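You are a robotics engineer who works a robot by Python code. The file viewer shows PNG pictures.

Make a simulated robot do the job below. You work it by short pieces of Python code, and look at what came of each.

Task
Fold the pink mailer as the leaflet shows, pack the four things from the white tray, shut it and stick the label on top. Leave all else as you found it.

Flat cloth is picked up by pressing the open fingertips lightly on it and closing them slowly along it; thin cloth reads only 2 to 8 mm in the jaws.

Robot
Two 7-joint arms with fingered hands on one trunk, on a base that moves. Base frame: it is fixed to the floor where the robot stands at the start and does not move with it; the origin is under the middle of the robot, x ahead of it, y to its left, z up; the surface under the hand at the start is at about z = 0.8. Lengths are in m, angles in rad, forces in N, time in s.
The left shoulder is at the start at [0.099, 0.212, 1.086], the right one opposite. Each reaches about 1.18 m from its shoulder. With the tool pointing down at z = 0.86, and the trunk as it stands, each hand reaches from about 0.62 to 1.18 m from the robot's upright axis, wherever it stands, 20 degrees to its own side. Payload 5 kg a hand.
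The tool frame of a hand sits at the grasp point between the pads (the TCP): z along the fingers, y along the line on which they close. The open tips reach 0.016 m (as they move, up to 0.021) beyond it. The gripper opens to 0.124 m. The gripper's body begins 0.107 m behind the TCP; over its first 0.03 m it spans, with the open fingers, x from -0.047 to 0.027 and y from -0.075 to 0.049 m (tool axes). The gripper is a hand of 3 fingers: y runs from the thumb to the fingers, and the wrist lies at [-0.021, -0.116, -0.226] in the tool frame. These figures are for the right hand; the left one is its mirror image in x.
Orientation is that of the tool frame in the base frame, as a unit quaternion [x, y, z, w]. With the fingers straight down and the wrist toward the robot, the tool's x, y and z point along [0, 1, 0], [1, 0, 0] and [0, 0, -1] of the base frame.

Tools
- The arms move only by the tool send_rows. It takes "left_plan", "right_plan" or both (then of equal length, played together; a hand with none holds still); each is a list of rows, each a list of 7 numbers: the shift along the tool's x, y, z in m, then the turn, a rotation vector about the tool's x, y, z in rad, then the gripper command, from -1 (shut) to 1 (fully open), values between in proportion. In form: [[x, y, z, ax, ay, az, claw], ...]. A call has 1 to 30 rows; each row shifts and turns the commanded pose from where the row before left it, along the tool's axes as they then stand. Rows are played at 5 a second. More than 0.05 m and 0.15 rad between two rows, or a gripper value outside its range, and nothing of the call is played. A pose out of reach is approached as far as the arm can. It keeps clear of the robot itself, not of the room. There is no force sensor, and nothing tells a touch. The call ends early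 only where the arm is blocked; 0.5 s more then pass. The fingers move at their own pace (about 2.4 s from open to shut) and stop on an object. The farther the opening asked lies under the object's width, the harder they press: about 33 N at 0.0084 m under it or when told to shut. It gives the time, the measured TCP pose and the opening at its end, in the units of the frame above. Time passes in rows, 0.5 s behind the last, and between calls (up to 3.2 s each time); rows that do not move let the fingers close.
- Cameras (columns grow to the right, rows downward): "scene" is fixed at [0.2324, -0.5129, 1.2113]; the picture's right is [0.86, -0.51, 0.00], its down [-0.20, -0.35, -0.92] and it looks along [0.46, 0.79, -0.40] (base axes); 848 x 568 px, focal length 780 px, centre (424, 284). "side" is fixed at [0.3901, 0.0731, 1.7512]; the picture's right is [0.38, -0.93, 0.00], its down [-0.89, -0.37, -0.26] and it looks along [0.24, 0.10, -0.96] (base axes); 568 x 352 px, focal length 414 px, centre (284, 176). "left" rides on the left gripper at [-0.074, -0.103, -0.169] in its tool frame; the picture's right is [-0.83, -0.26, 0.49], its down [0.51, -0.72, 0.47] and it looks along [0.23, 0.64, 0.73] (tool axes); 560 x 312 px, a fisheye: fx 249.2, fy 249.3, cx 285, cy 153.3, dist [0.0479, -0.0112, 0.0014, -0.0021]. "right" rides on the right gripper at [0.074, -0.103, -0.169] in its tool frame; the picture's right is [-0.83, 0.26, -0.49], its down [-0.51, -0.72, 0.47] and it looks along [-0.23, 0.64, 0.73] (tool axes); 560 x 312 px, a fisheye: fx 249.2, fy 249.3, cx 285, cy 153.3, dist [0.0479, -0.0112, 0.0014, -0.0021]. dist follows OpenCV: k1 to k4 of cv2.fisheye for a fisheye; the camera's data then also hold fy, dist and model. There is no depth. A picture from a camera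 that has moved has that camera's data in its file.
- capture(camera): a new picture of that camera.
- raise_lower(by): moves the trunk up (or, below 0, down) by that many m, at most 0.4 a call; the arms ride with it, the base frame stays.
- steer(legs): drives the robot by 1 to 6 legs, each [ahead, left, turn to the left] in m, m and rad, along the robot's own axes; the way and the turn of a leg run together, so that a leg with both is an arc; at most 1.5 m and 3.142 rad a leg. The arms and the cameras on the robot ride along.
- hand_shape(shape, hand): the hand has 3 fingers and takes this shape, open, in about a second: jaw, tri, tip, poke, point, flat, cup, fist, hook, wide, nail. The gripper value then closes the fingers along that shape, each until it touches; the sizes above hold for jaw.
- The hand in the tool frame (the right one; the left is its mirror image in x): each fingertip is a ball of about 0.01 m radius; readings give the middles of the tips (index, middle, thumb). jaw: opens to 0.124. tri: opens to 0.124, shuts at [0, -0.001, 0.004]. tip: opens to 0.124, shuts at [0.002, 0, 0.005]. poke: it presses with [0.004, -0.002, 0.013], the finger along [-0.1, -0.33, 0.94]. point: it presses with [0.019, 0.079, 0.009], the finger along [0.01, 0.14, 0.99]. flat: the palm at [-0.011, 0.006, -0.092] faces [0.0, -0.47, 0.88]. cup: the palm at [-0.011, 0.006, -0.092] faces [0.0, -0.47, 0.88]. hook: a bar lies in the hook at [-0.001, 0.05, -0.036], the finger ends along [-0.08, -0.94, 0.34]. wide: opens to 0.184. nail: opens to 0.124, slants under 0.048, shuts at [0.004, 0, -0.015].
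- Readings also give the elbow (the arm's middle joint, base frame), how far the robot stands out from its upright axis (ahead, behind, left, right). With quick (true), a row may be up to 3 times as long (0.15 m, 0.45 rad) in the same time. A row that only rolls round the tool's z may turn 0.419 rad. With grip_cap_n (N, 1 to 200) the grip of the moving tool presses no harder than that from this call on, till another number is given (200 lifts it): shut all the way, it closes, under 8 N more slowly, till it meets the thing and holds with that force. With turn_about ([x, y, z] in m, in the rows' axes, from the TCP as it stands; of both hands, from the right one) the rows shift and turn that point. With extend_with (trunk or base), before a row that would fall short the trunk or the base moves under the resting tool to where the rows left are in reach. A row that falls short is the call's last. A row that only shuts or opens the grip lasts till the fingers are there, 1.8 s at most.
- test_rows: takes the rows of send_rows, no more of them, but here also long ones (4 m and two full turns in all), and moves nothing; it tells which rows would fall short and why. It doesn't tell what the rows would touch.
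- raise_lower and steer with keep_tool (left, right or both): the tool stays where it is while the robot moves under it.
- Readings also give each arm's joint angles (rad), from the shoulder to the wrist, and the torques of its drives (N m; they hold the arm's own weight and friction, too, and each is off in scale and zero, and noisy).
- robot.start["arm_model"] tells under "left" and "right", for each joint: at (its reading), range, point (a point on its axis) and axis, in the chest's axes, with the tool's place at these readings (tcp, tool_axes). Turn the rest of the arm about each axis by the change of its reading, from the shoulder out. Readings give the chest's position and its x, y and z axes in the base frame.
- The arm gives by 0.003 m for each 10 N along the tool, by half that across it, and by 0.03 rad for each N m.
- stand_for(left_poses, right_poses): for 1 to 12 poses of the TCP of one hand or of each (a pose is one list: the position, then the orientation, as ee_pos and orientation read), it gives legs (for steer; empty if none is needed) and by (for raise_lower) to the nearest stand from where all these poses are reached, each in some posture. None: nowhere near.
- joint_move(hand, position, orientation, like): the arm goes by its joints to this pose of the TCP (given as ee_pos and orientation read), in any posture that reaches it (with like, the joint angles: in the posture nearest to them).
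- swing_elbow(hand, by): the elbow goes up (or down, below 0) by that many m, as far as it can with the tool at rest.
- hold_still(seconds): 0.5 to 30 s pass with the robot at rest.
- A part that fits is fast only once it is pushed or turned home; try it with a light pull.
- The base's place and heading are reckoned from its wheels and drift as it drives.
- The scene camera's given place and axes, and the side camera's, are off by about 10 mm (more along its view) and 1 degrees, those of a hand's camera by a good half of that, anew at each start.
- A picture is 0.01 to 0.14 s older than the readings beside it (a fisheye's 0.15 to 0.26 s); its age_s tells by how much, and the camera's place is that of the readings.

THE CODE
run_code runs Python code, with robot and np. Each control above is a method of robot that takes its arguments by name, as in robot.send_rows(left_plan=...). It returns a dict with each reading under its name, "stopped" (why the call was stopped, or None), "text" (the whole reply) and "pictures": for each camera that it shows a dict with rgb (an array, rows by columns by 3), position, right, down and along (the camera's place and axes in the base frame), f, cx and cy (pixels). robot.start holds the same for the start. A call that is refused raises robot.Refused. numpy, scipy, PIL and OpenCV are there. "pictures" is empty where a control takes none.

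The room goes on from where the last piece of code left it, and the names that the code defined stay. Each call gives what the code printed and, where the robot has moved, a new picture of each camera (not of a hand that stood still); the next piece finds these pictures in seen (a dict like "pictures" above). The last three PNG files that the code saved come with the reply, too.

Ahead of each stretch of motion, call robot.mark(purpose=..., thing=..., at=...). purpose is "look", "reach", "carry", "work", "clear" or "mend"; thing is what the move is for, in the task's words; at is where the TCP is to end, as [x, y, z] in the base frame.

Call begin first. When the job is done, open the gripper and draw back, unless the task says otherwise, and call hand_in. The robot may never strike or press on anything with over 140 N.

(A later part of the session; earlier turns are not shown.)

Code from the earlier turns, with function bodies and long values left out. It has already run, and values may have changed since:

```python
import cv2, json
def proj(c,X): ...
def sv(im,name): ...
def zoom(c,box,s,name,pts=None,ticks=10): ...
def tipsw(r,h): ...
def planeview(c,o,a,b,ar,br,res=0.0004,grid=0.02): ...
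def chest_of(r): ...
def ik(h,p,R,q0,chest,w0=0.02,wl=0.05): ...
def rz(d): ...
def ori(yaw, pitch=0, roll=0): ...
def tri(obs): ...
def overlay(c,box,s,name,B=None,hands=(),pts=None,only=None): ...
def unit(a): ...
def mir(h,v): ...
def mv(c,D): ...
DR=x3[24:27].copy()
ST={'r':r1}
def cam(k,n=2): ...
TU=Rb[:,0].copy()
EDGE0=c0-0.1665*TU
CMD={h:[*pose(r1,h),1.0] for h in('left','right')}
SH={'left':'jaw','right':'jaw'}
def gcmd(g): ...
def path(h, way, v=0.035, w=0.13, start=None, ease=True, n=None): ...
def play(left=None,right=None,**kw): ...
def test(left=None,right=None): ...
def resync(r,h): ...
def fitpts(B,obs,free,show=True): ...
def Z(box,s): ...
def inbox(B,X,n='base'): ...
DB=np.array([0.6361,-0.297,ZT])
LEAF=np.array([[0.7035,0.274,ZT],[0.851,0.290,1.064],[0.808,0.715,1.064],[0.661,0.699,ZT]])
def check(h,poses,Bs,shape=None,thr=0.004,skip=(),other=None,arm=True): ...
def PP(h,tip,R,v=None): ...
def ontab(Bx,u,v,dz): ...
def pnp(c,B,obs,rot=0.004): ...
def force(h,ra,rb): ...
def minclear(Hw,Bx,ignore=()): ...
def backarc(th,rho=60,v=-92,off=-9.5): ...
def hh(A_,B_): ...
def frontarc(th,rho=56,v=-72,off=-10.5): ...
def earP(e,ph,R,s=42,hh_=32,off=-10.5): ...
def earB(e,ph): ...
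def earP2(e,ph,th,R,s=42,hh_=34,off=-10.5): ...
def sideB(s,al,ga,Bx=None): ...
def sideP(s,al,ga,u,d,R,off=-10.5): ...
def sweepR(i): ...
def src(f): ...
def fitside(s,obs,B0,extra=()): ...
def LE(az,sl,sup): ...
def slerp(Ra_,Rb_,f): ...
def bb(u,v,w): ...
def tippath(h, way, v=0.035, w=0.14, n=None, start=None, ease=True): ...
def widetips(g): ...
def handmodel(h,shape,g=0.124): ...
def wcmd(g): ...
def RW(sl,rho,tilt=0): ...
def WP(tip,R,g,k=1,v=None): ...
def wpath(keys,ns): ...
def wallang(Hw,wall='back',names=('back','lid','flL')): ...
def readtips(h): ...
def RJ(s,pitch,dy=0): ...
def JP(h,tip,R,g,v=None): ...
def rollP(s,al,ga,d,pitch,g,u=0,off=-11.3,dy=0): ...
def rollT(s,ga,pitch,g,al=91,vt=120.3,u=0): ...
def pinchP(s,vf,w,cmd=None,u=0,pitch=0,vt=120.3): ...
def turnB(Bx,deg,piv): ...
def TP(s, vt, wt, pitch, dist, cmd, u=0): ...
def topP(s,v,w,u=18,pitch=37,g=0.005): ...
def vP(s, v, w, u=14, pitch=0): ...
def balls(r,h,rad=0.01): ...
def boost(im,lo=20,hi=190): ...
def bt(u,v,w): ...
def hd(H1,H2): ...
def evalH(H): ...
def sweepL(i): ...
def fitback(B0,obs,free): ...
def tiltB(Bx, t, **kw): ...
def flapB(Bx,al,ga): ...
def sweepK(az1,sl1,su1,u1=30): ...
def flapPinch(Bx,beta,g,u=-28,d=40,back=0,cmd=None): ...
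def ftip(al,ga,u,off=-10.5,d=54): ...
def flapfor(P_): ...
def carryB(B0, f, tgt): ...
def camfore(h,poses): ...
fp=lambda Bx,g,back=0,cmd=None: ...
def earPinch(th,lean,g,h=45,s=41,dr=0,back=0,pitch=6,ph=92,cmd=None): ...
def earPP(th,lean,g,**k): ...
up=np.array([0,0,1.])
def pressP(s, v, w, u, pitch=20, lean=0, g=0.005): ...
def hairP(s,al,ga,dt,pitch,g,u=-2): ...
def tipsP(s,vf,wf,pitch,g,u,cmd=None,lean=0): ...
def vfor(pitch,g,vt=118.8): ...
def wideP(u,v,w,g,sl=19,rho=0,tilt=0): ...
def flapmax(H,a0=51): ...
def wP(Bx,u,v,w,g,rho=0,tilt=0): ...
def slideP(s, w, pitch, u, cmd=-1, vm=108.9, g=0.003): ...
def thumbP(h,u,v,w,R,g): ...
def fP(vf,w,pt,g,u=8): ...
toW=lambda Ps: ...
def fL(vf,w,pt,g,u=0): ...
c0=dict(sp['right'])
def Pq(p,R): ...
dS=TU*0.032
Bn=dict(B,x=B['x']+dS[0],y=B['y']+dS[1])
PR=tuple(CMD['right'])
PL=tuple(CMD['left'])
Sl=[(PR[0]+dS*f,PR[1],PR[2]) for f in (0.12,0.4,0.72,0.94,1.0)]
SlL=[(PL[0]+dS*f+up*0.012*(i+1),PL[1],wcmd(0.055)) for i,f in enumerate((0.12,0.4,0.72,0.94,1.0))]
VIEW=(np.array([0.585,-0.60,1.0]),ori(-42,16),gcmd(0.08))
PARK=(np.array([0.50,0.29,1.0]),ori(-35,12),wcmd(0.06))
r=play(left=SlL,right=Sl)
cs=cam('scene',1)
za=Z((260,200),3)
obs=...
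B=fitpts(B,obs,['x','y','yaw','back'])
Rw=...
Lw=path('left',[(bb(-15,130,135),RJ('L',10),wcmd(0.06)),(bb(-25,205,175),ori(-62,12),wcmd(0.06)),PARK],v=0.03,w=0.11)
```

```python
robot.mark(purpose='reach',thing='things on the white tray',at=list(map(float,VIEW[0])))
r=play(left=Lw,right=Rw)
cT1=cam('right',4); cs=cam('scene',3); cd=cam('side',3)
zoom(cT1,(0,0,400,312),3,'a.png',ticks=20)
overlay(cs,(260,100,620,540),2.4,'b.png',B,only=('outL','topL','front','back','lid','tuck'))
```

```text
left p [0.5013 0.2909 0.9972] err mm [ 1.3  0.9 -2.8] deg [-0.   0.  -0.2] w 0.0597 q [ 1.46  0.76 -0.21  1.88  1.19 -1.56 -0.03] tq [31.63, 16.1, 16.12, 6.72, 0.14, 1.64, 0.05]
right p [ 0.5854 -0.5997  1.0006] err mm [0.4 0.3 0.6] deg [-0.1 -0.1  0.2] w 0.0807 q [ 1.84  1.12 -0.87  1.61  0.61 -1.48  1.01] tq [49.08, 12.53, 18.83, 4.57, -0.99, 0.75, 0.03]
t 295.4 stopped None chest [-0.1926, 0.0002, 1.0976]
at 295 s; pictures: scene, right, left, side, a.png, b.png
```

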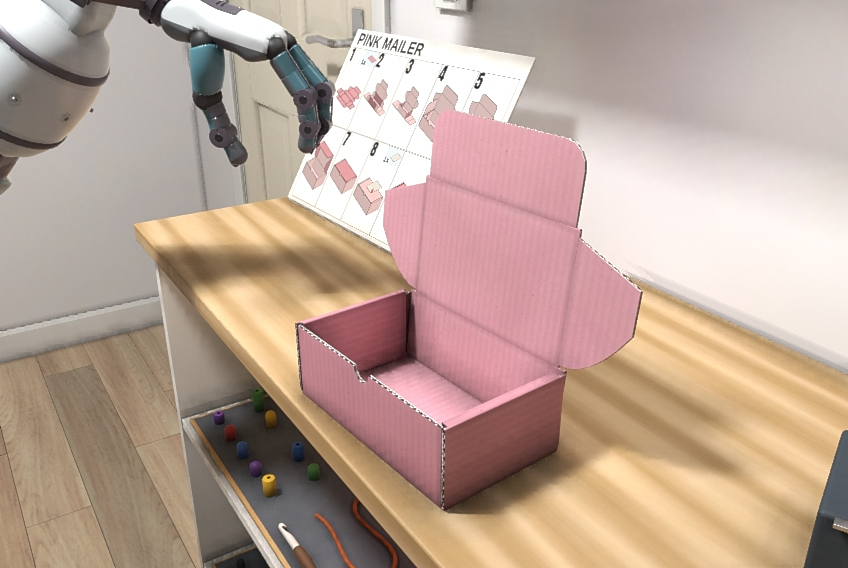

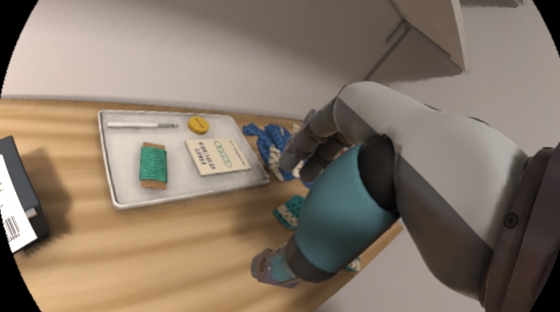

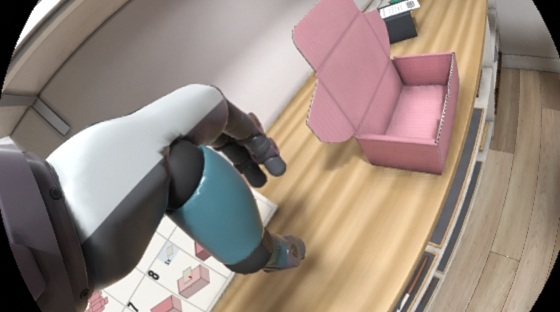

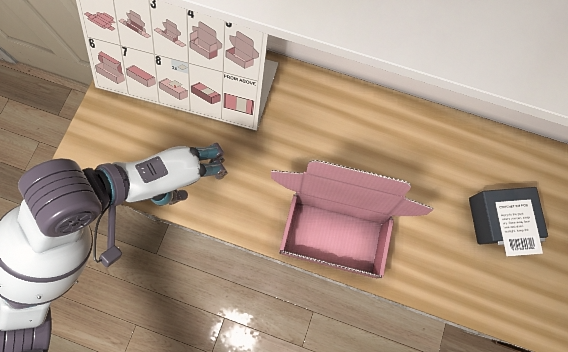

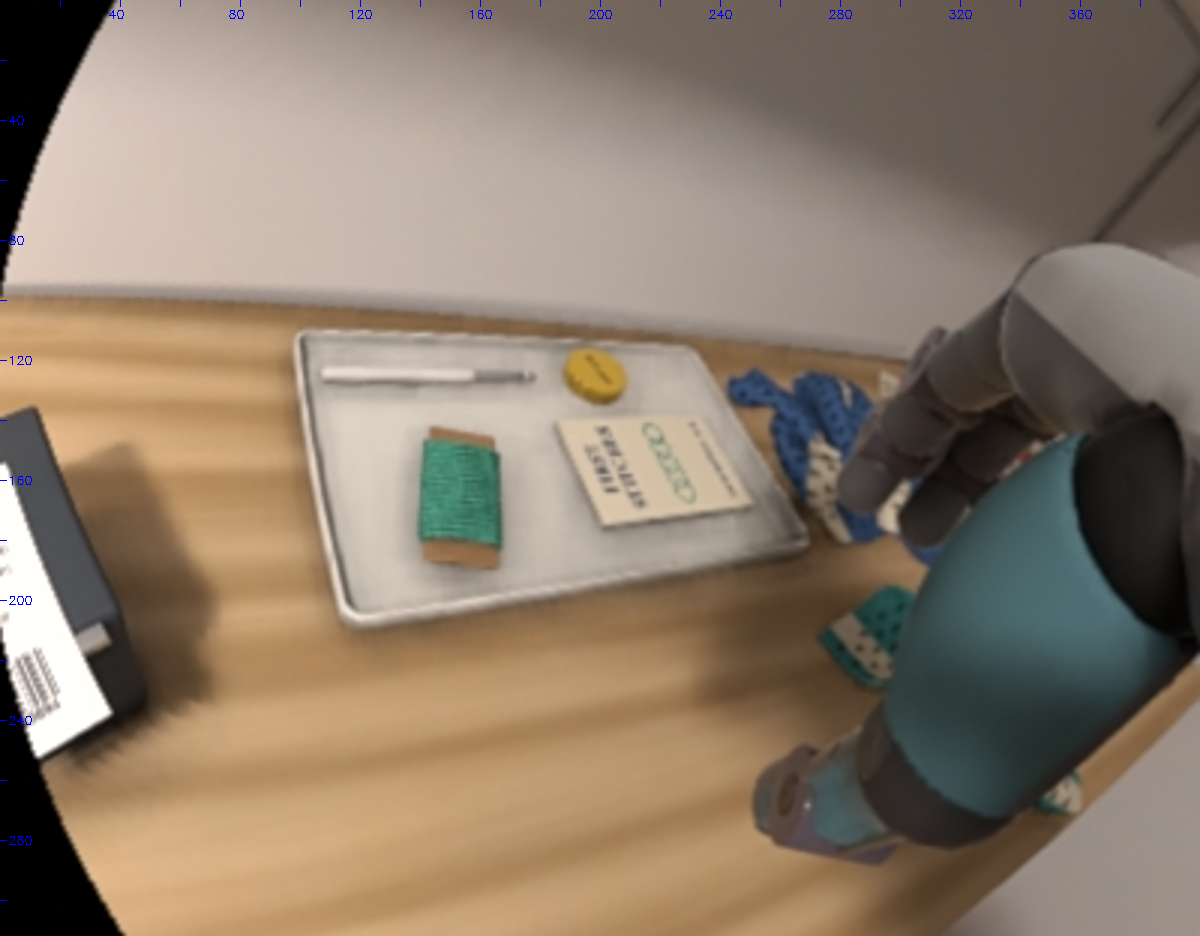

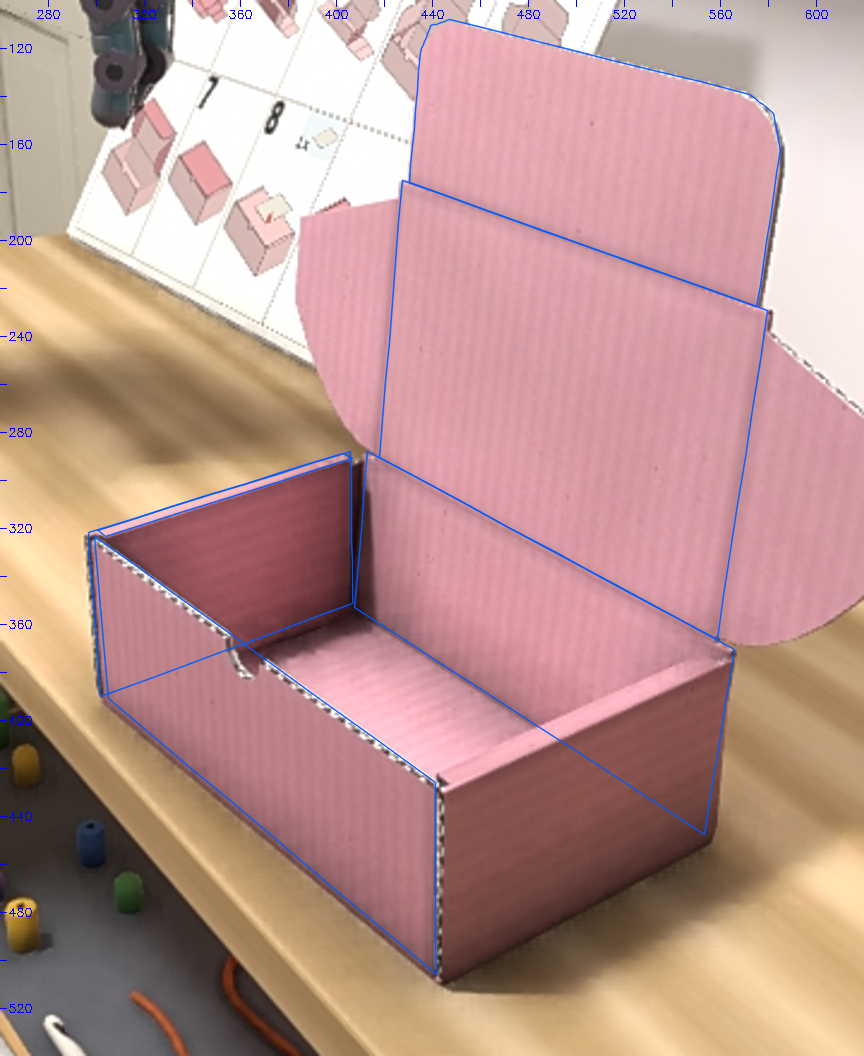

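```python
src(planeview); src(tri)
cT1=cam('right',10)
zoom(cT1,(90,100,280,215),6,'a.png',ticks=10)
```

```text
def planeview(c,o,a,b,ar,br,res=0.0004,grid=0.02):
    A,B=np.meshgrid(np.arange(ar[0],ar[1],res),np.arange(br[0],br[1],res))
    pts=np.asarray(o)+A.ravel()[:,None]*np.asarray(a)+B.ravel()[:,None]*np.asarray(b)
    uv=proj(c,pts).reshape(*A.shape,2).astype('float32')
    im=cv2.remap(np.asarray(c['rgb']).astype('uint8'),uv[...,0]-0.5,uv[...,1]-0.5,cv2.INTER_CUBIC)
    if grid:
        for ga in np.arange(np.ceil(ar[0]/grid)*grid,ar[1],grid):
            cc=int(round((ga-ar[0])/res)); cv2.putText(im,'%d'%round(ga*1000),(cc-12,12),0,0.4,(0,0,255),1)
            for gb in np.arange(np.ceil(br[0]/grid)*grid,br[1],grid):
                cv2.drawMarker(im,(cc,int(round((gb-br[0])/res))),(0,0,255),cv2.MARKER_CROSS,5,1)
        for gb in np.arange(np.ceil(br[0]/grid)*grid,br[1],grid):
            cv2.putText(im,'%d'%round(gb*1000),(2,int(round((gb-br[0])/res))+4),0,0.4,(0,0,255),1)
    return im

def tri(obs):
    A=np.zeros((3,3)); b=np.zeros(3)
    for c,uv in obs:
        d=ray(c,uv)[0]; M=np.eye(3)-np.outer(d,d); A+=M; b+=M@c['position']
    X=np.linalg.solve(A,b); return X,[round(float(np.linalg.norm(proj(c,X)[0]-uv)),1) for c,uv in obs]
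at 295 s; pictures: a.png
```

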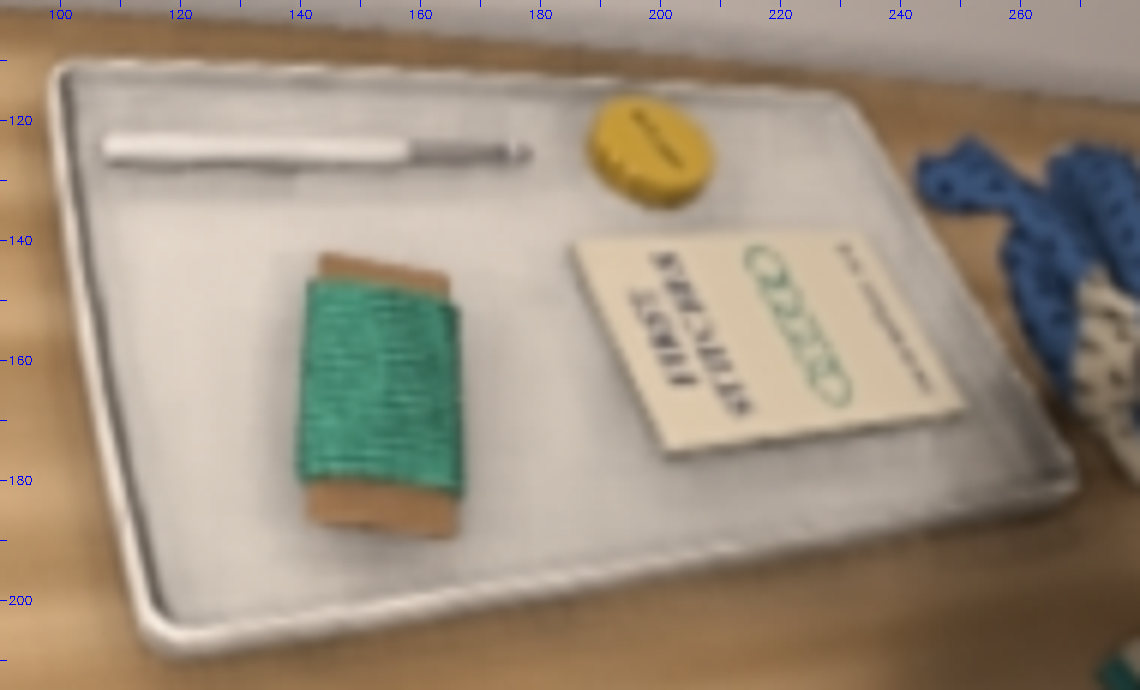

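```python
im=planeview(cT1,[0,0,0.808],[0,-1,0],[-1,0,0],(0.44,0.86),(-0.98,-0.66),res=0.00036)
sv(im,'a.png')
print(cT1['position'])
# triangulate with the start picture
zoom(c0,(360,215,470,300),9,'b.png')
```

```text
[ 0.5267 -0.4521  1.1343]
at 295 s; pictures: a.png, b.png
```

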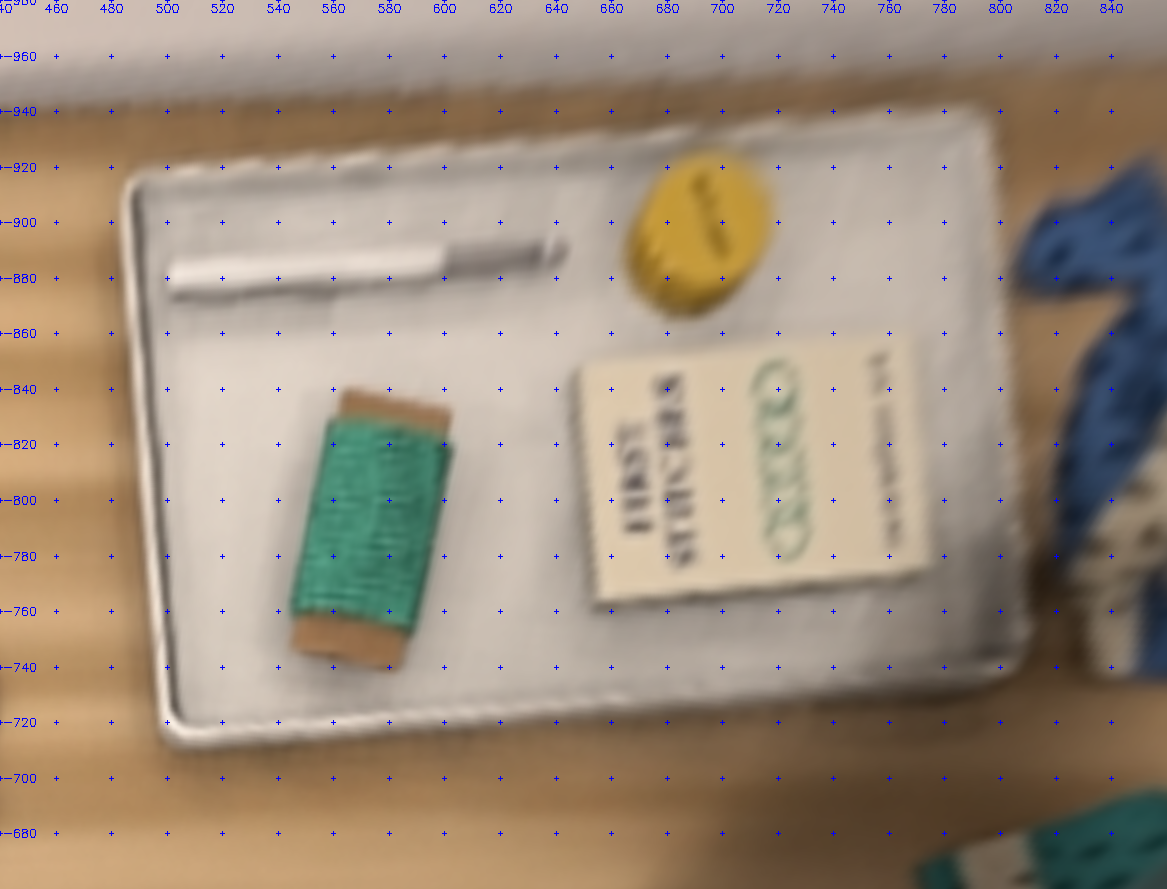

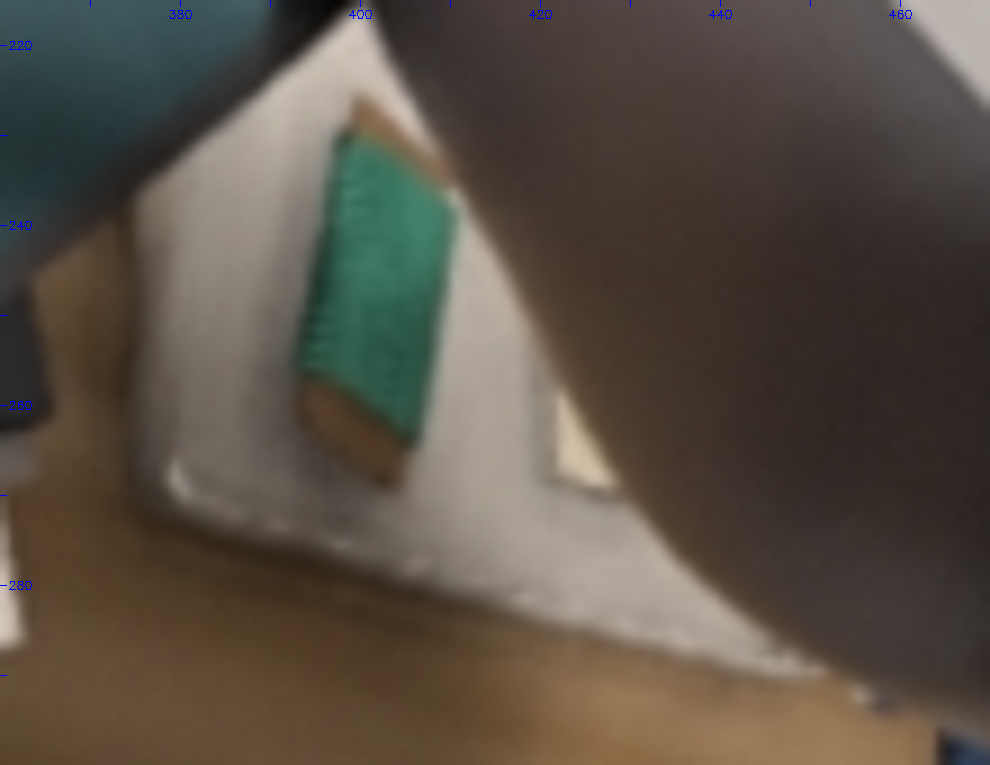

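```python
ch0=chest_of(ST['r']); base0=np.array(ST['r']['robot x, y, heading'])
def chestAt(x,y,hd=0):
    R=rz(hd); return (R@(ch0[0]-[base0[0],base0[1],0])+[x,y,0],R@ch0[1])
def evalseq(h,poses,ch,q=None,n=6):
    q=np.array(ST['r'][h+'_joint angles']) if q is None else q; out=[]; prev=None
    for P_ in poses:
        steps=[P_] if prev is None else [(prev[0]+(P_[0]-prev[0])*f,slerp(prev[1],P_[1],f)) for f in np.linspace(0,1,n+1)[1:]]
        for S_ in steps: q,ep,er,pts=ik(h,S_[0],S_[1],q,ch,w0=0.05,wl=0.03)
        d=unit(pts[3]-pts[5]); c=P_[0]+P_[1]@mir(h,np.array([0.074,-0.103,-0.169])); s=np.dot(c-pts[5],d)
        out.append((round(ep*1000),round(float(np.linalg.norm(c-pts[5]-d*max(s,0))*1000)),np.round(q[[1,3,4,5,6]],1).tolist())); prev=P_
    return out
A=np.array
seq=[('view',(A([0.75,-0.68,1.0]),ori(-42,16))),('book',(A([0.811,-0.712,0.82]),ori(-86,0))),('mid',(A([0.65,-0.35,1.0]),ori(5,10))),('box97',(bb(0,0,20),ori(97,0))),('box7',(bb(20,0,20),ori(7,20))),('hook',(A([0.883,-0.56,0.81]),ori(4,8))),('yarn78',(A([0.789,-0.573,0.82]),ori(78,0))),('tin',(A([0.887,-0.69,0.82]),ori(0,5)))]
for st in [(-0.05,-0.15,0),(0.0,-0.2,0),(-0.08,-0.3,0),(-0.02,-0.35,0),(-0.05,-0.45,0)]:
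    print(st)
    for (n,_),o in zip(seq,evalseq('right',[p for _,p in seq],chestAt(*st))): print('   ',n,o)
```

```text
(-0.05, -0.15, 0)
    view (0, 112, [1.2, 1.9, 0.6, -1.6, 1.2])
    book (0, 112, [0.9, 1.3, 0.7, -1.8, 1.7])
    mid (0, 112, [1.1, 2.2, 1.0, -1.4, 1.1])
    box97 (0, 109, [0.4, 2.0, 1.5, -1.1, -0.2])
    box7 (0, 112, [0.2, 2.2, 0.2, -1.9, 1.4])
    hook (0, 112, [1.0, 1.5, 1.0, -0.9, 0.5])
    yarn78 (0, 60, [0.9, 1.2, 1.9, -1.5, -1.2])
    tin (0, 112, [1.0, 1.3, 1.2, -0.9, 0.2])
(0.0, -0.2, 0)
    view (0, 112, [1.2, 2.0, 0.7, -1.7, 1.3])
    book (0, 112, [1.0, 1.6, 0.8, -1.9, 1.9])
    mid (0, 112, [1.0, 2.4, 1.0, -1.5, 1.2])
    box97 (0, 112, [0.4, 2.0, 1.5, -1.0, -0.1])
    box7 (0, 112, [0.1, 2.2, 0.3, -2.0, 1.7])
    hook (0, 112, [1.1, 1.7, 1.0, -0.9, 0.7])
    yarn78 (0, 77, [1.1, 1.4, 2.0, -1.3, -1.1])
    tin (0, 112, [1.1, 1.5, 1.2, -0.9, 0.5])
(-0.08, -0.3, 0)
    view (0, 112, [0.9, 1.9, 0.5, -1.8, 1.3])
    book (0, 112, [0.7, 1.3, 0.9, -1.9, 2.0])
    mid (0, 112, [0.8, 2.1, 1.0, -1.4, 1.3])
    box97 (0, 110, [0.1, 1.6, 1.6, -1.0, -0.2])
    box7 (0, 112, [-0.0, 1.9, 0.3, -1.8, 1.6])
    hook (0, 112, [0.8, 1.5, 0.9, -1.0, 0.7])
    yarn78 (0, 77, [0.8, 1.3, 1.9, -1.3, -1.0])
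    tin (0, 112, [0.9, 1.4, 1.0, -1.0, 0.5])
(-0.02, -0.35, 0)
    view (0, 112, [0.9, 2.1, 0.6, -2.0, 1.4])
    book (0, 112, [0.8, 1.6, 1.1, -1.9, 2.2])
    mid (0, 112, [0.7, 2.2, 1.0, -1.5, 1.5])
    box97 (0, 112, [0.0, 1.7, 1.5, -0.9, -0.1])
    box7 (0, 112, [-0.2, 1.9, 0.4, -1.9, 1.7])
    hook (0, 112, [0.9, 1.7, 0.9, -1.0, 1.0])
    yarn78 (0, 91, [0.9, 1.5, 1.9, -1.2, -0.8])
    tin (0, 112, [1.0, 1.6, 1.0, -1.0, 0.8])
(-0.05, -0.45, 0)
    view (0, 112, [0.8, 2.0, 0.7, -2.0, 1.6])
    book (0, 112, [0.6, 1.5, 1.2, -1.8, 2.3])
    mid (0, 112, [0.4, 2.1, 1.1, -1.4, 1.6])
    box97 (0, 111, [-0.2, 1.4, 1.6, -1.0, -0.2])
    box7 (0, 112, [-0.4, 1.5, 0.4, -1.8, 1.7])
    hook (0, 112, [0.7, 1.6, 0.8, -1.1, 1.0])
    yarn78 (0, 95, [0.7, 1.4, 1.8, -1.2, -0.7])
    tin (0, 112, [0.8, 1.6, 0.9, -1.1, 0.9])
at 295 s; pictures: none, as the robot has not moved
```

```python
for st in [(-0.10,-0.12,0),(-0.10,-0.2,0),(-0.13,-0.25,0)]:
    print(st)
    for (n,_),o in zip(seq,evalseq('right',[p for _,p in seq],chestAt(*st))): print('   ',n,o)
    q=np.array(ST['r']['left_joint angles'])
    for f in (0.25,0.5,0.75,1):
        ch=chestAt(base0[0]+(st[0]-base0[0])*f,base0[1]+(st[1]-base0[1])*f)
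        q,ep,er,pts=ik('left',PARK[0],PARK[1],q,ch,w0=0.05,wl=0.02)
    print('   left',evalseq('left',[PARK],ch,q),np.round(pts[3],2))
```

```text
(-0.1, -0.12, 0)
    view (0, 112, [1.1, 1.7, 0.6, -1.6, 1.1])
    book (0, 112, [0.8, 1.1, 0.6, -1.8, 1.6])
    mid (0, 112, [1.1, 2.1, 1.0, -1.4, 0.9])
    box97 (0, 104, [0.5, 1.9, 1.6, -1.2, -0.4])
    box7 (0, 112, [0.3, 2.2, 0.1, -1.8, 1.3])
    hook (0, 112, [0.9, 1.3, 1.0, -1.0, 0.2])
    yarn78 (0, 50, [0.8, 0.9, 1.7, -1.6, -1.3])
    tin (0, 112, [0.9, 1.0, 1.2, -1.0, 0.0])
   left [(0, 105, [1.0, 2.2, 1.5, -1.6, -0.1])] [0.12 0.5  0.86]
(-0.1, -0.2, 0)
    view (0, 112, [1.0, 1.8, 0.6, -1.7, 1.2])
    book (0, 112, [0.8, 1.2, 0.7, -1.8, 1.7])
    mid (0, 112, [0.9, 2.1, 1.0, -1.4, 1.1])
    box97 (0, 107, [0.3, 1.8, 1.6, -1.1, -0.3])
    box7 (0, 112, [0.2, 2.1, 0.2, -1.8, 1.4])
    hook (0, 112, [0.8, 1.3, 1.0, -1.0, 0.5])
    yarn78 (0, 60, [0.8, 1.0, 1.8, -1.5, -1.2])
    tin (0, 112, [0.9, 1.1, 1.1, -1.0, 0.2])
   left [(0, 97, [1.0, 2.0, 1.6, -1.6, -0.2])] [0.1  0.42 0.85]
(-0.13, -0.25, 0)
    view (0, 112, [0.9, 1.7, 0.5, -1.7, 1.2])
    book (0, 112, [0.7, 1.1, 0.7, -1.8, 1.8])
    mid (0, 112, [0.8, 2.0, 1.0, -1.4, 1.1])
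    box97 (0, 107, [0.2, 1.6, 1.6, -1.1, -0.4])
    box7 (0, 112, [0.1, 1.9, 0.2, -1.8, 1.4])
    hook (0, 112, [0.7, 1.3, 0.9, -1.0, 0.5])
    yarn78 (0, 61, [0.7, 1.0, 1.8, -1.5, -1.2])
    tin (0, 112, [0.8, 1.1, 1.1, -1.0, 0.3])
   left [(0, 91, [1.1, 1.9, 1.6, -1.6, -0.4])] [0.08 0.38 0.87]
at 295 s; pictures: none, as the robot has not moved
```

```python
cS_before=cam('scene',2); cD_before=cam('side',2); r_before=ST['r']
robot.mark(purpose='reach',thing='booklet on the white tray',at=[0.78,-0.795,1.0])
r=robot.steer(legs=[[0.195,-0.195,0.0]],keep_tool='left')
print(r['text']); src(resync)
```

```text
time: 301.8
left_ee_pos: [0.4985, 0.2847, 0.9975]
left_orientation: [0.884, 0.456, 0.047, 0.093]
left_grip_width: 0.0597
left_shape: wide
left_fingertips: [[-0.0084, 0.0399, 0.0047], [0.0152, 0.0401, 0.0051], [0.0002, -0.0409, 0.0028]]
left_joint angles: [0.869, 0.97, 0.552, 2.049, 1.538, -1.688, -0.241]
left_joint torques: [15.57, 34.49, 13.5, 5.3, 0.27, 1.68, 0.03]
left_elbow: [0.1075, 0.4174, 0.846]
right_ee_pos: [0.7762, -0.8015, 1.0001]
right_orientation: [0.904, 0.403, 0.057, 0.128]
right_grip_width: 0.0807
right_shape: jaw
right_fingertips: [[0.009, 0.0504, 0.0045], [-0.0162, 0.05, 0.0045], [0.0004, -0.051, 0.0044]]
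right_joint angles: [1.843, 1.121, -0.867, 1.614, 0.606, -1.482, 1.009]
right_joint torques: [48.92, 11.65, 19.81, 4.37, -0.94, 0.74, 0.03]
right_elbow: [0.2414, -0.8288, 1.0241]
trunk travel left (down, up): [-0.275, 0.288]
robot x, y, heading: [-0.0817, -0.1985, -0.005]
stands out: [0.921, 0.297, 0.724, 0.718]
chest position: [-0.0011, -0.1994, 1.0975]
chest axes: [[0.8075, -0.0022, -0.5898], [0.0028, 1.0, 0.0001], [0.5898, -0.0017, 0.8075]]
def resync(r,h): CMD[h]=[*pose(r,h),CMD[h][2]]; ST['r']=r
at 302 s; pictures: scene, right, left, side
```

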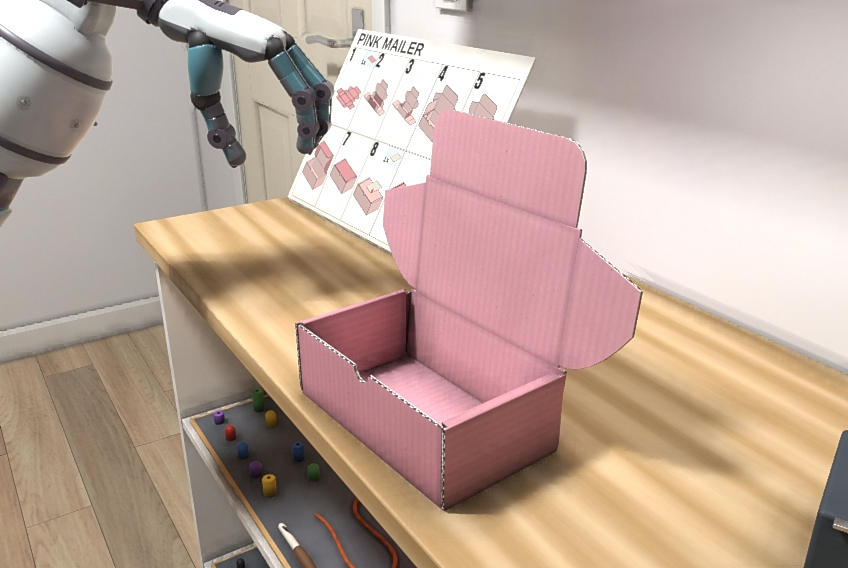

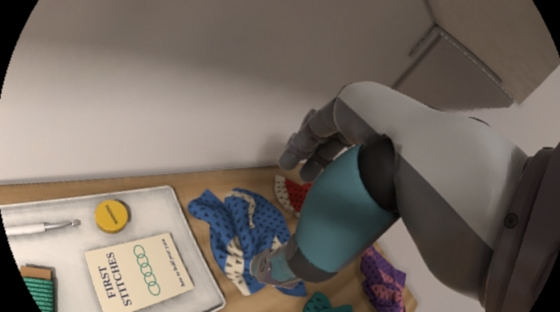

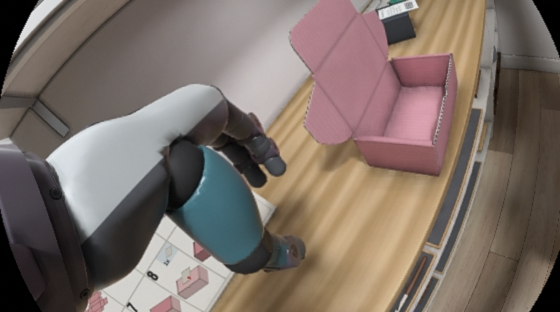

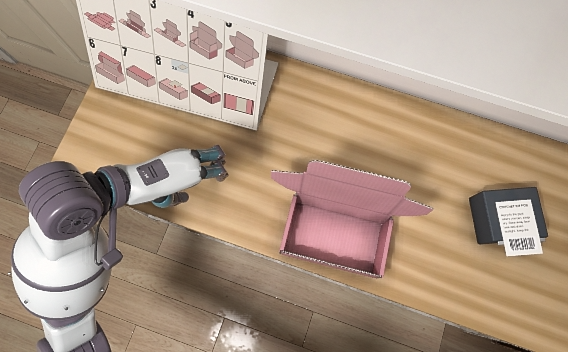

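```python
resync(r,'left'); resync(r,'right')
cS_after=cam('scene',3); cD_after=cam('side',3)
def tm(a,b,box,rad=8,up_=8):
    A_=cv2.resize(cv2.cvtColor(a,cv2.COLOR_RGB2GRAY)[box[1]:box[3],box[0]:box[2]].astype('float32'),None,fx=up_,fy=up_,interpolation=cv2.INTER_CUBIC)
    B_=cv2.resize(cv2.cvtColor(b,cv2.COLOR_RGB2GRAY)[box[1]-rad:box[3]+rad,box[0]-rad:box[2]+rad].astype('float32'),None,fx=up_,fy=up_,interpolation=cv2.INTER_CUBIC)
    m=cv2.matchTemplate(B_,A_,cv2.TM_CCOEFF_NORMED); _,mx,_,l=cv2.minMaxLoc(m); return np.array(l)/up_-rad,mx
d1=tm(cS_before['rgb'],cS_after['rgb'],(208,125,245,165)); d2=tm(cD_before['rgb'],cD_after['rgb'],(168,188,188,205)); d3=tm(cD_before['rgb'],cD_after['rgb'],(200,143,227,178)); d4=tm(cS_before['rgb'],cS_after['rgb'],(296,85,325,150))
print(d1,d2,d3,d4)
tb=tipsw(r_before,'left'); ta=tipsw(r,'left')
for nm,i,ds,dd in(('thumb',2,d1,d2),('finger',0,d4,d3)):
    X,_=tri([(cS_before,proj(cS_before,tb[i])[0]+ds[0]),(cD_before,proj(cD_before,tb[i])[0]+dd[0])]); print(nm,'true shift',np.round((X-tb[i])*1000,1),'read',np.round((ta[i]-tb[i])*1000,1))
cT2=cam('right',10); cl=cam('left',4)
im=planeview(cT2,[0,0,0.808],[0,-1,0],[-1,0,0],(0.44,0.86),(-0.98,-0.66),res=0.00036); sv(im,'a.png')
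overlay(cl,(280,0,480,190),5,'b.png',B,only=('outL','outR','front','back','lid','flL'))
```

```text
(array([-1.75,  0.75]), 0.9804062843322754) (array([1.  , 2.25]), 0.9528414011001587) (array([1.125, 2.25 ]), 0.934227705001831) (array([-1.375,  0.75 ]), 0.9701201915740967)
thumb true shift [-3.2 -3.7  0.4] read [-2.7 -6.1  0.3]
finger true shift [-3.2 -3.8  0.3] read [-2.9 -6.3  0.3]
at 302 s; pictures: a.png, b.png
```

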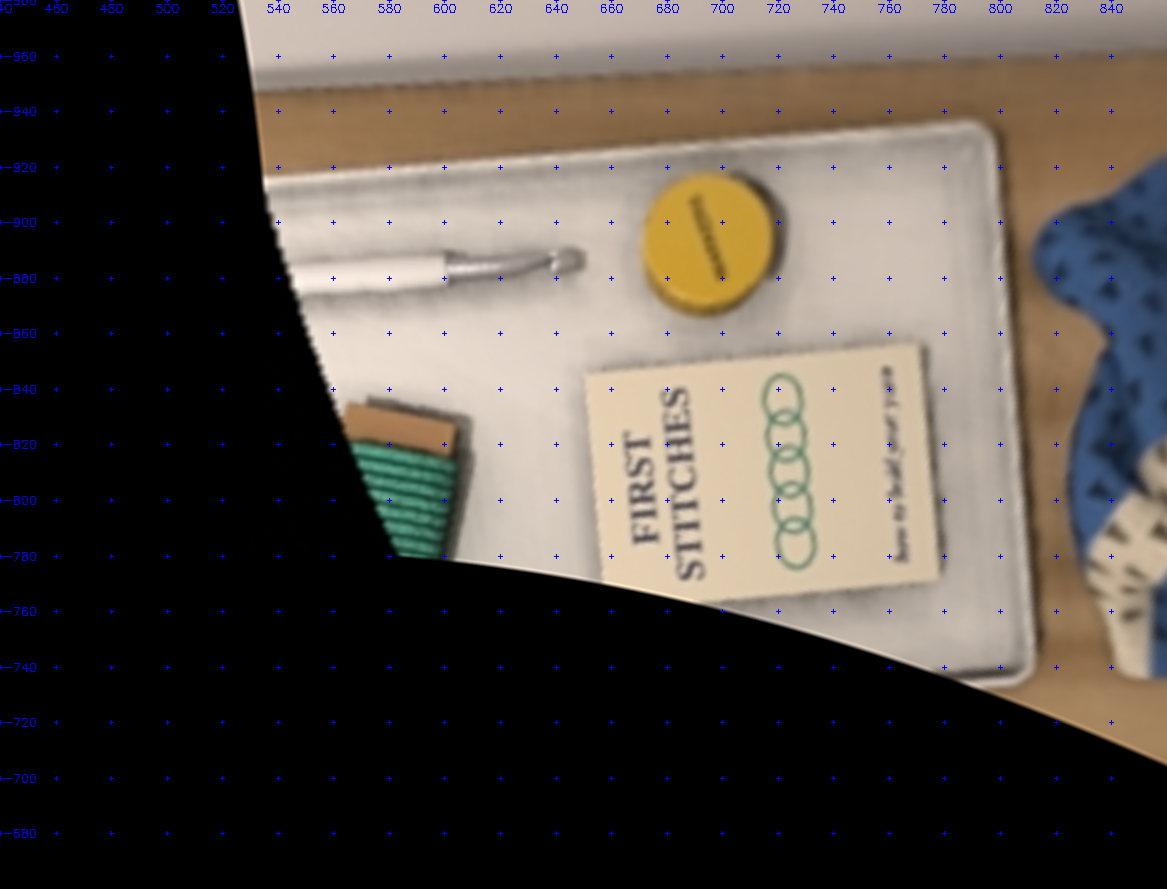

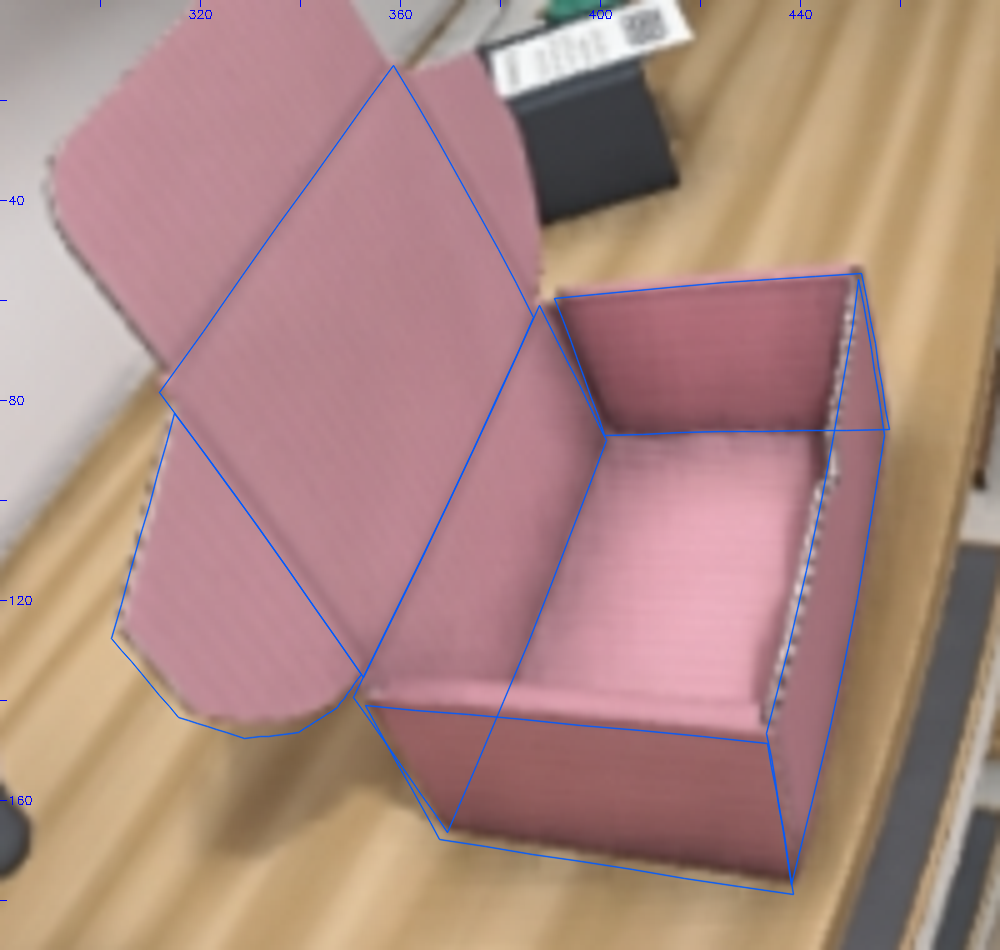

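```python
def applydrift(dx,dy):
    global DR,B,EDGE0,DB,LEAF
    d=np.array([dx,dy,0]); DR=np.array(DR)+d; B=dict(B,x=B['x']+dx,y=B['y']+dy); EDGE0=EDGE0+d; DB=DB+d; LEAF=LEAF+d
applydrift(0.0004,-0.0024); cT1=mv(cT1,[0.0004,-0.0024,0])
r=robot.hand_shape(shape='wide',hand='right'); SH['right']='wide'; CMD['right'][2]=1.0; ST['r']=r
BK=A([0.8115,-0.7115,0.0]); RB=ori(-85,1)
Ps=path('right',[(A([0.80,-0.735,0.93]),ori(-76,5),wcmd(0.145)),(BK+[0,0,0.865],RB,wcmd(0.134))],v=0.03,w=0.12)
print(len(Ps)); test(right=Ps+[(BK+[0,0,0.815],RB,wcmd(0.134))])
robot.mark(purpose='reach',thing='booklet',at=list(map(float,BK+[0,0,0.817])))
r=play(right=Ps); print(r['right_fingertips'])
cT3=cam('right',1); cT3=cam('right',8)
im=planeview(cT3,[0,0,0.808],[0,-1,0],[-1,0,0],(0.44,0.86),(-0.98,-0.66),res=0.00036); sv(im,'a.png')
zoom(cT3,(100,100,400,312),4,'b.png')
```

```text
9
every row is in reach
right fingertips at the last pose, as now bent (base frame): [[0.829, -0.81, 0.837], [0.804, -0.812, 0.835], [0.802, -0.609, 0.832]]
right p [ 0.81   -0.7123  0.863 ] err mm [-1.5 -0.8 -2. ] deg [-0.  -0.2  0.3] w 0.1365 q [ 1.83  0.74 -0.89  1.26  0.47 -1.97  1.6 ] tq [62.63, 9.51, 15.65, 7.12, -0.94, 0.26, -0.07]
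t 305.1 stopped None chest [-0.0012, -0.1994, 1.0978]
[[0.0091, 0.0752, 0.0021], [-0.0154, 0.0765, 0.0022], [-0.0005, -0.0768, -0.0009]]
at 305 s; pictures: scene, right, side, a.png, b.png
```

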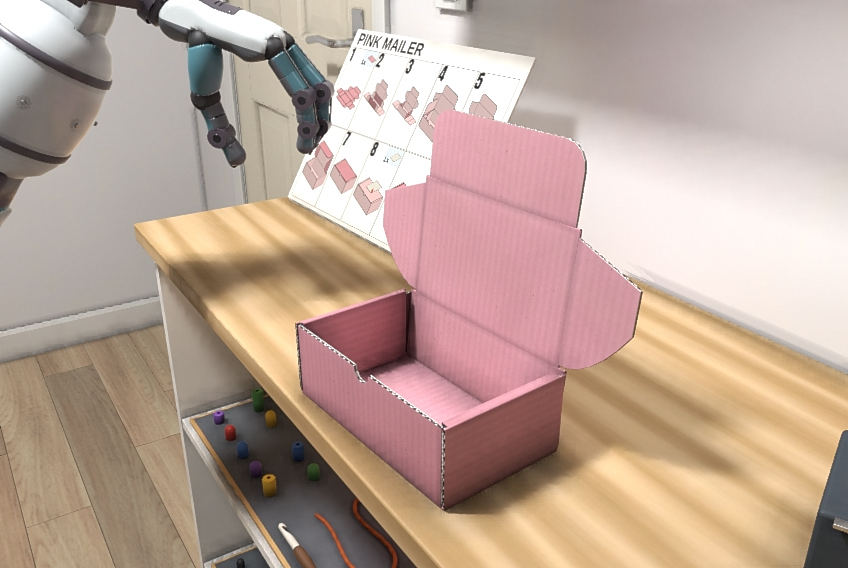

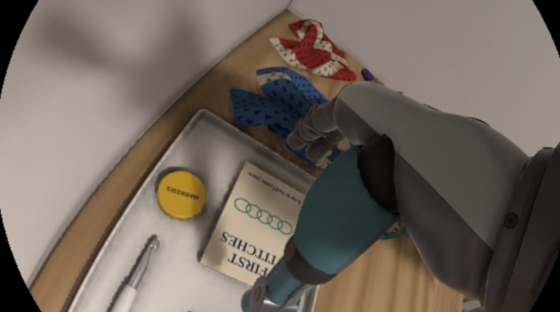

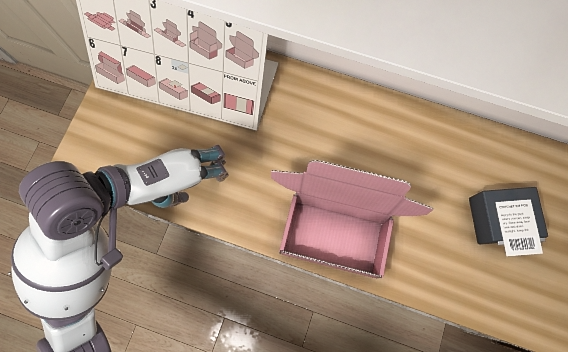

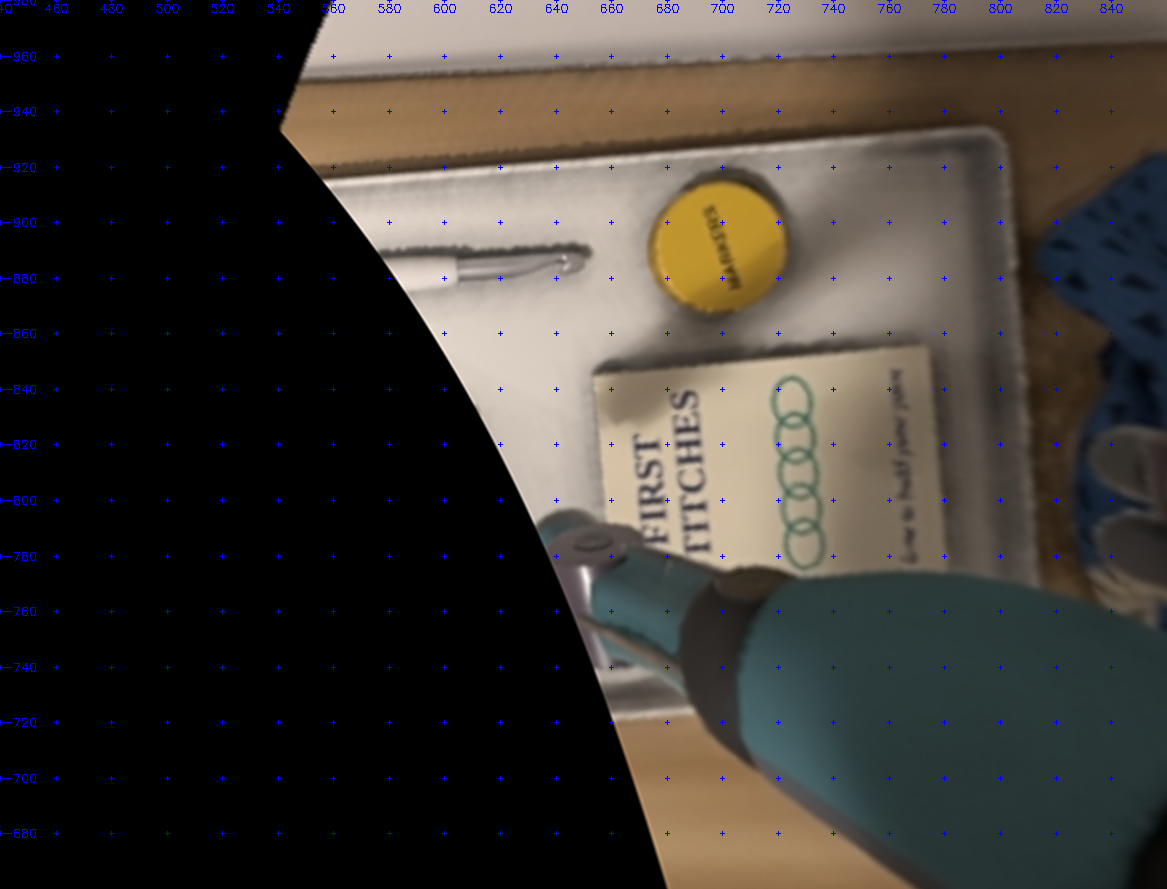

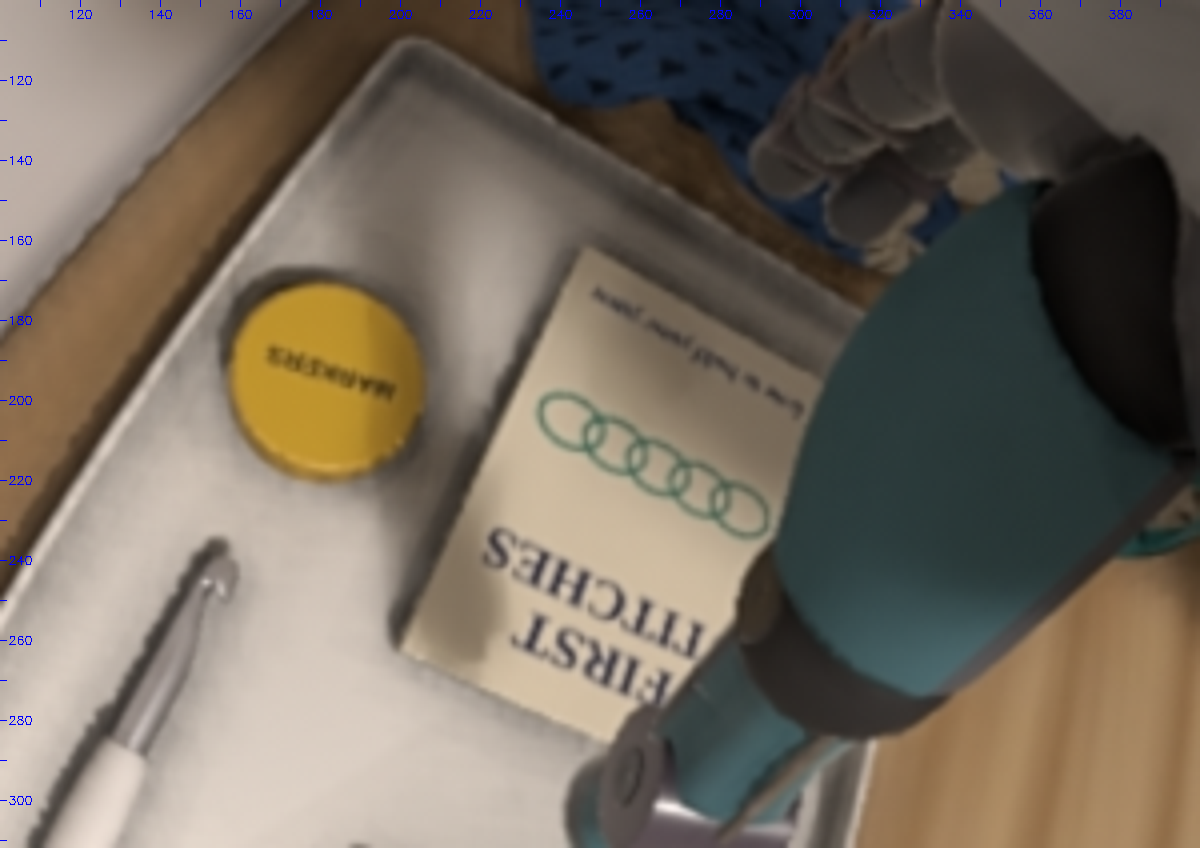

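```python
def pv(c,px,py): return proj(c,A([0.98-py*0.00036,-(0.44+px*0.00036),0.808]))[0]
def pv1(px,py): return proj(cT1,A([0.98-py*0.00036+0.0004,-(0.44+px*0.00036)-0.0024,0.808]))[0]
pts={'book far-left':[(581,363),(585,373),(594,375)],'book far-right':[(910,337),(921,343),(927,346)],'tin':[(716,214),(708,242),(721,247)],'rim corner':[(983,110),(990,127),(999,133)],'handle end':[(446,259),(447,271),(457,272)],'ring1':[(775,385),(783,398),(792,402)],'ring5':[(786,537),(796,545),(804,545)]}
for k,(a,b,c) in pts.items():
    o=[(cT1,pv1(*a)),(cT2,pv(cT2,*b)),(cT3,pv(cT3,*c))]
    print(k,tri(o),np.round(tri(o[1:])[0],4))
o=[(cT1,pv1(343,387)),(cT2,pv(cT2,347,403))]; print('yarn far-left',tri(o))
o=[(cT1,pv1(451,408)),(cT2,pv(cT2,456,426))]; print('yarn far-right',tri(o))
```

```text
book far-left (array([ 0.8454, -0.6511,  0.8115]), [0.9, 0.9, 2.3]) [ 0.8449 -0.6518  0.8116]
book far-right (array([ 0.856 , -0.7698,  0.811 ]), [1.0, 0.7, 1.3]) [ 0.8554 -0.7708  0.8113]
tin (array([ 0.8896, -0.6935,  0.8185]), [1.0, 1.6, 1.8]) [ 0.8896 -0.695   0.8158]
rim corner (array([ 0.9303, -0.7915,  0.8157]), [1.3, 1.2, 1.1]) [ 0.9301 -0.7937  0.8146]
handle end (array([ 0.8817, -0.6024,  0.8117]), [0.8, 1.1, 2.7]) [ 0.8814 -0.603   0.8111]
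ring1 (array([ 0.8363, -0.7203,  0.8129]), [1.4, 1.1, 2.0]) [ 0.8356 -0.7217  0.8126]
ring5 (array([ 0.7848, -0.726 ,  0.8101]), [1.2, 1.1, 1.9]) [ 0.7841 -0.7273  0.8098]
yarn far-left (array([ 0.8345, -0.565 ,  0.813 ]), [1.0, 1.5])
yarn far-right (array([ 0.8265, -0.6035,  0.8132]), [1.2, 1.8])
at 305 s; pictures: none, as the robot has not moved
```

```python
BK=A([0.8125,-0.7120,0.0])
Ps=[(BK+[0,0,z],RB,wcmd(0.130)) for z in (0.852,0.837,0.825,0.818,0.8155)]
r0=ST['r']
r=play(right=Ps); print(np.round(tipsw(r,'right'),4),force('right',r0,r))
c=cam('right',4); zoom(c,(140,80,400,312),4,'a.png')
```

```text
right p [ 0.8124 -0.713   0.8172] err mm [-0.1 -1.   1.7] deg [-0.1 -0.2  0.4] w 0.1294 q [ 1.76  0.74 -0.89  1.25  0.45 -1.92  1.62] tq [60.57, 8.99, 14.13, 7.5, -0.56, 0.12, 0.13]
t 306.4 stopped None chest [-0.001, -0.1993, 1.0978]
[[ 0.8279 -0.7867  0.8167]
 [ 0.8035 -0.7891  0.8157]
 [ 0.8052 -0.638   0.8145]] [ 0.6 -0.4  1.5]
at 306 s; pictures: scene, right, side, a.png
```

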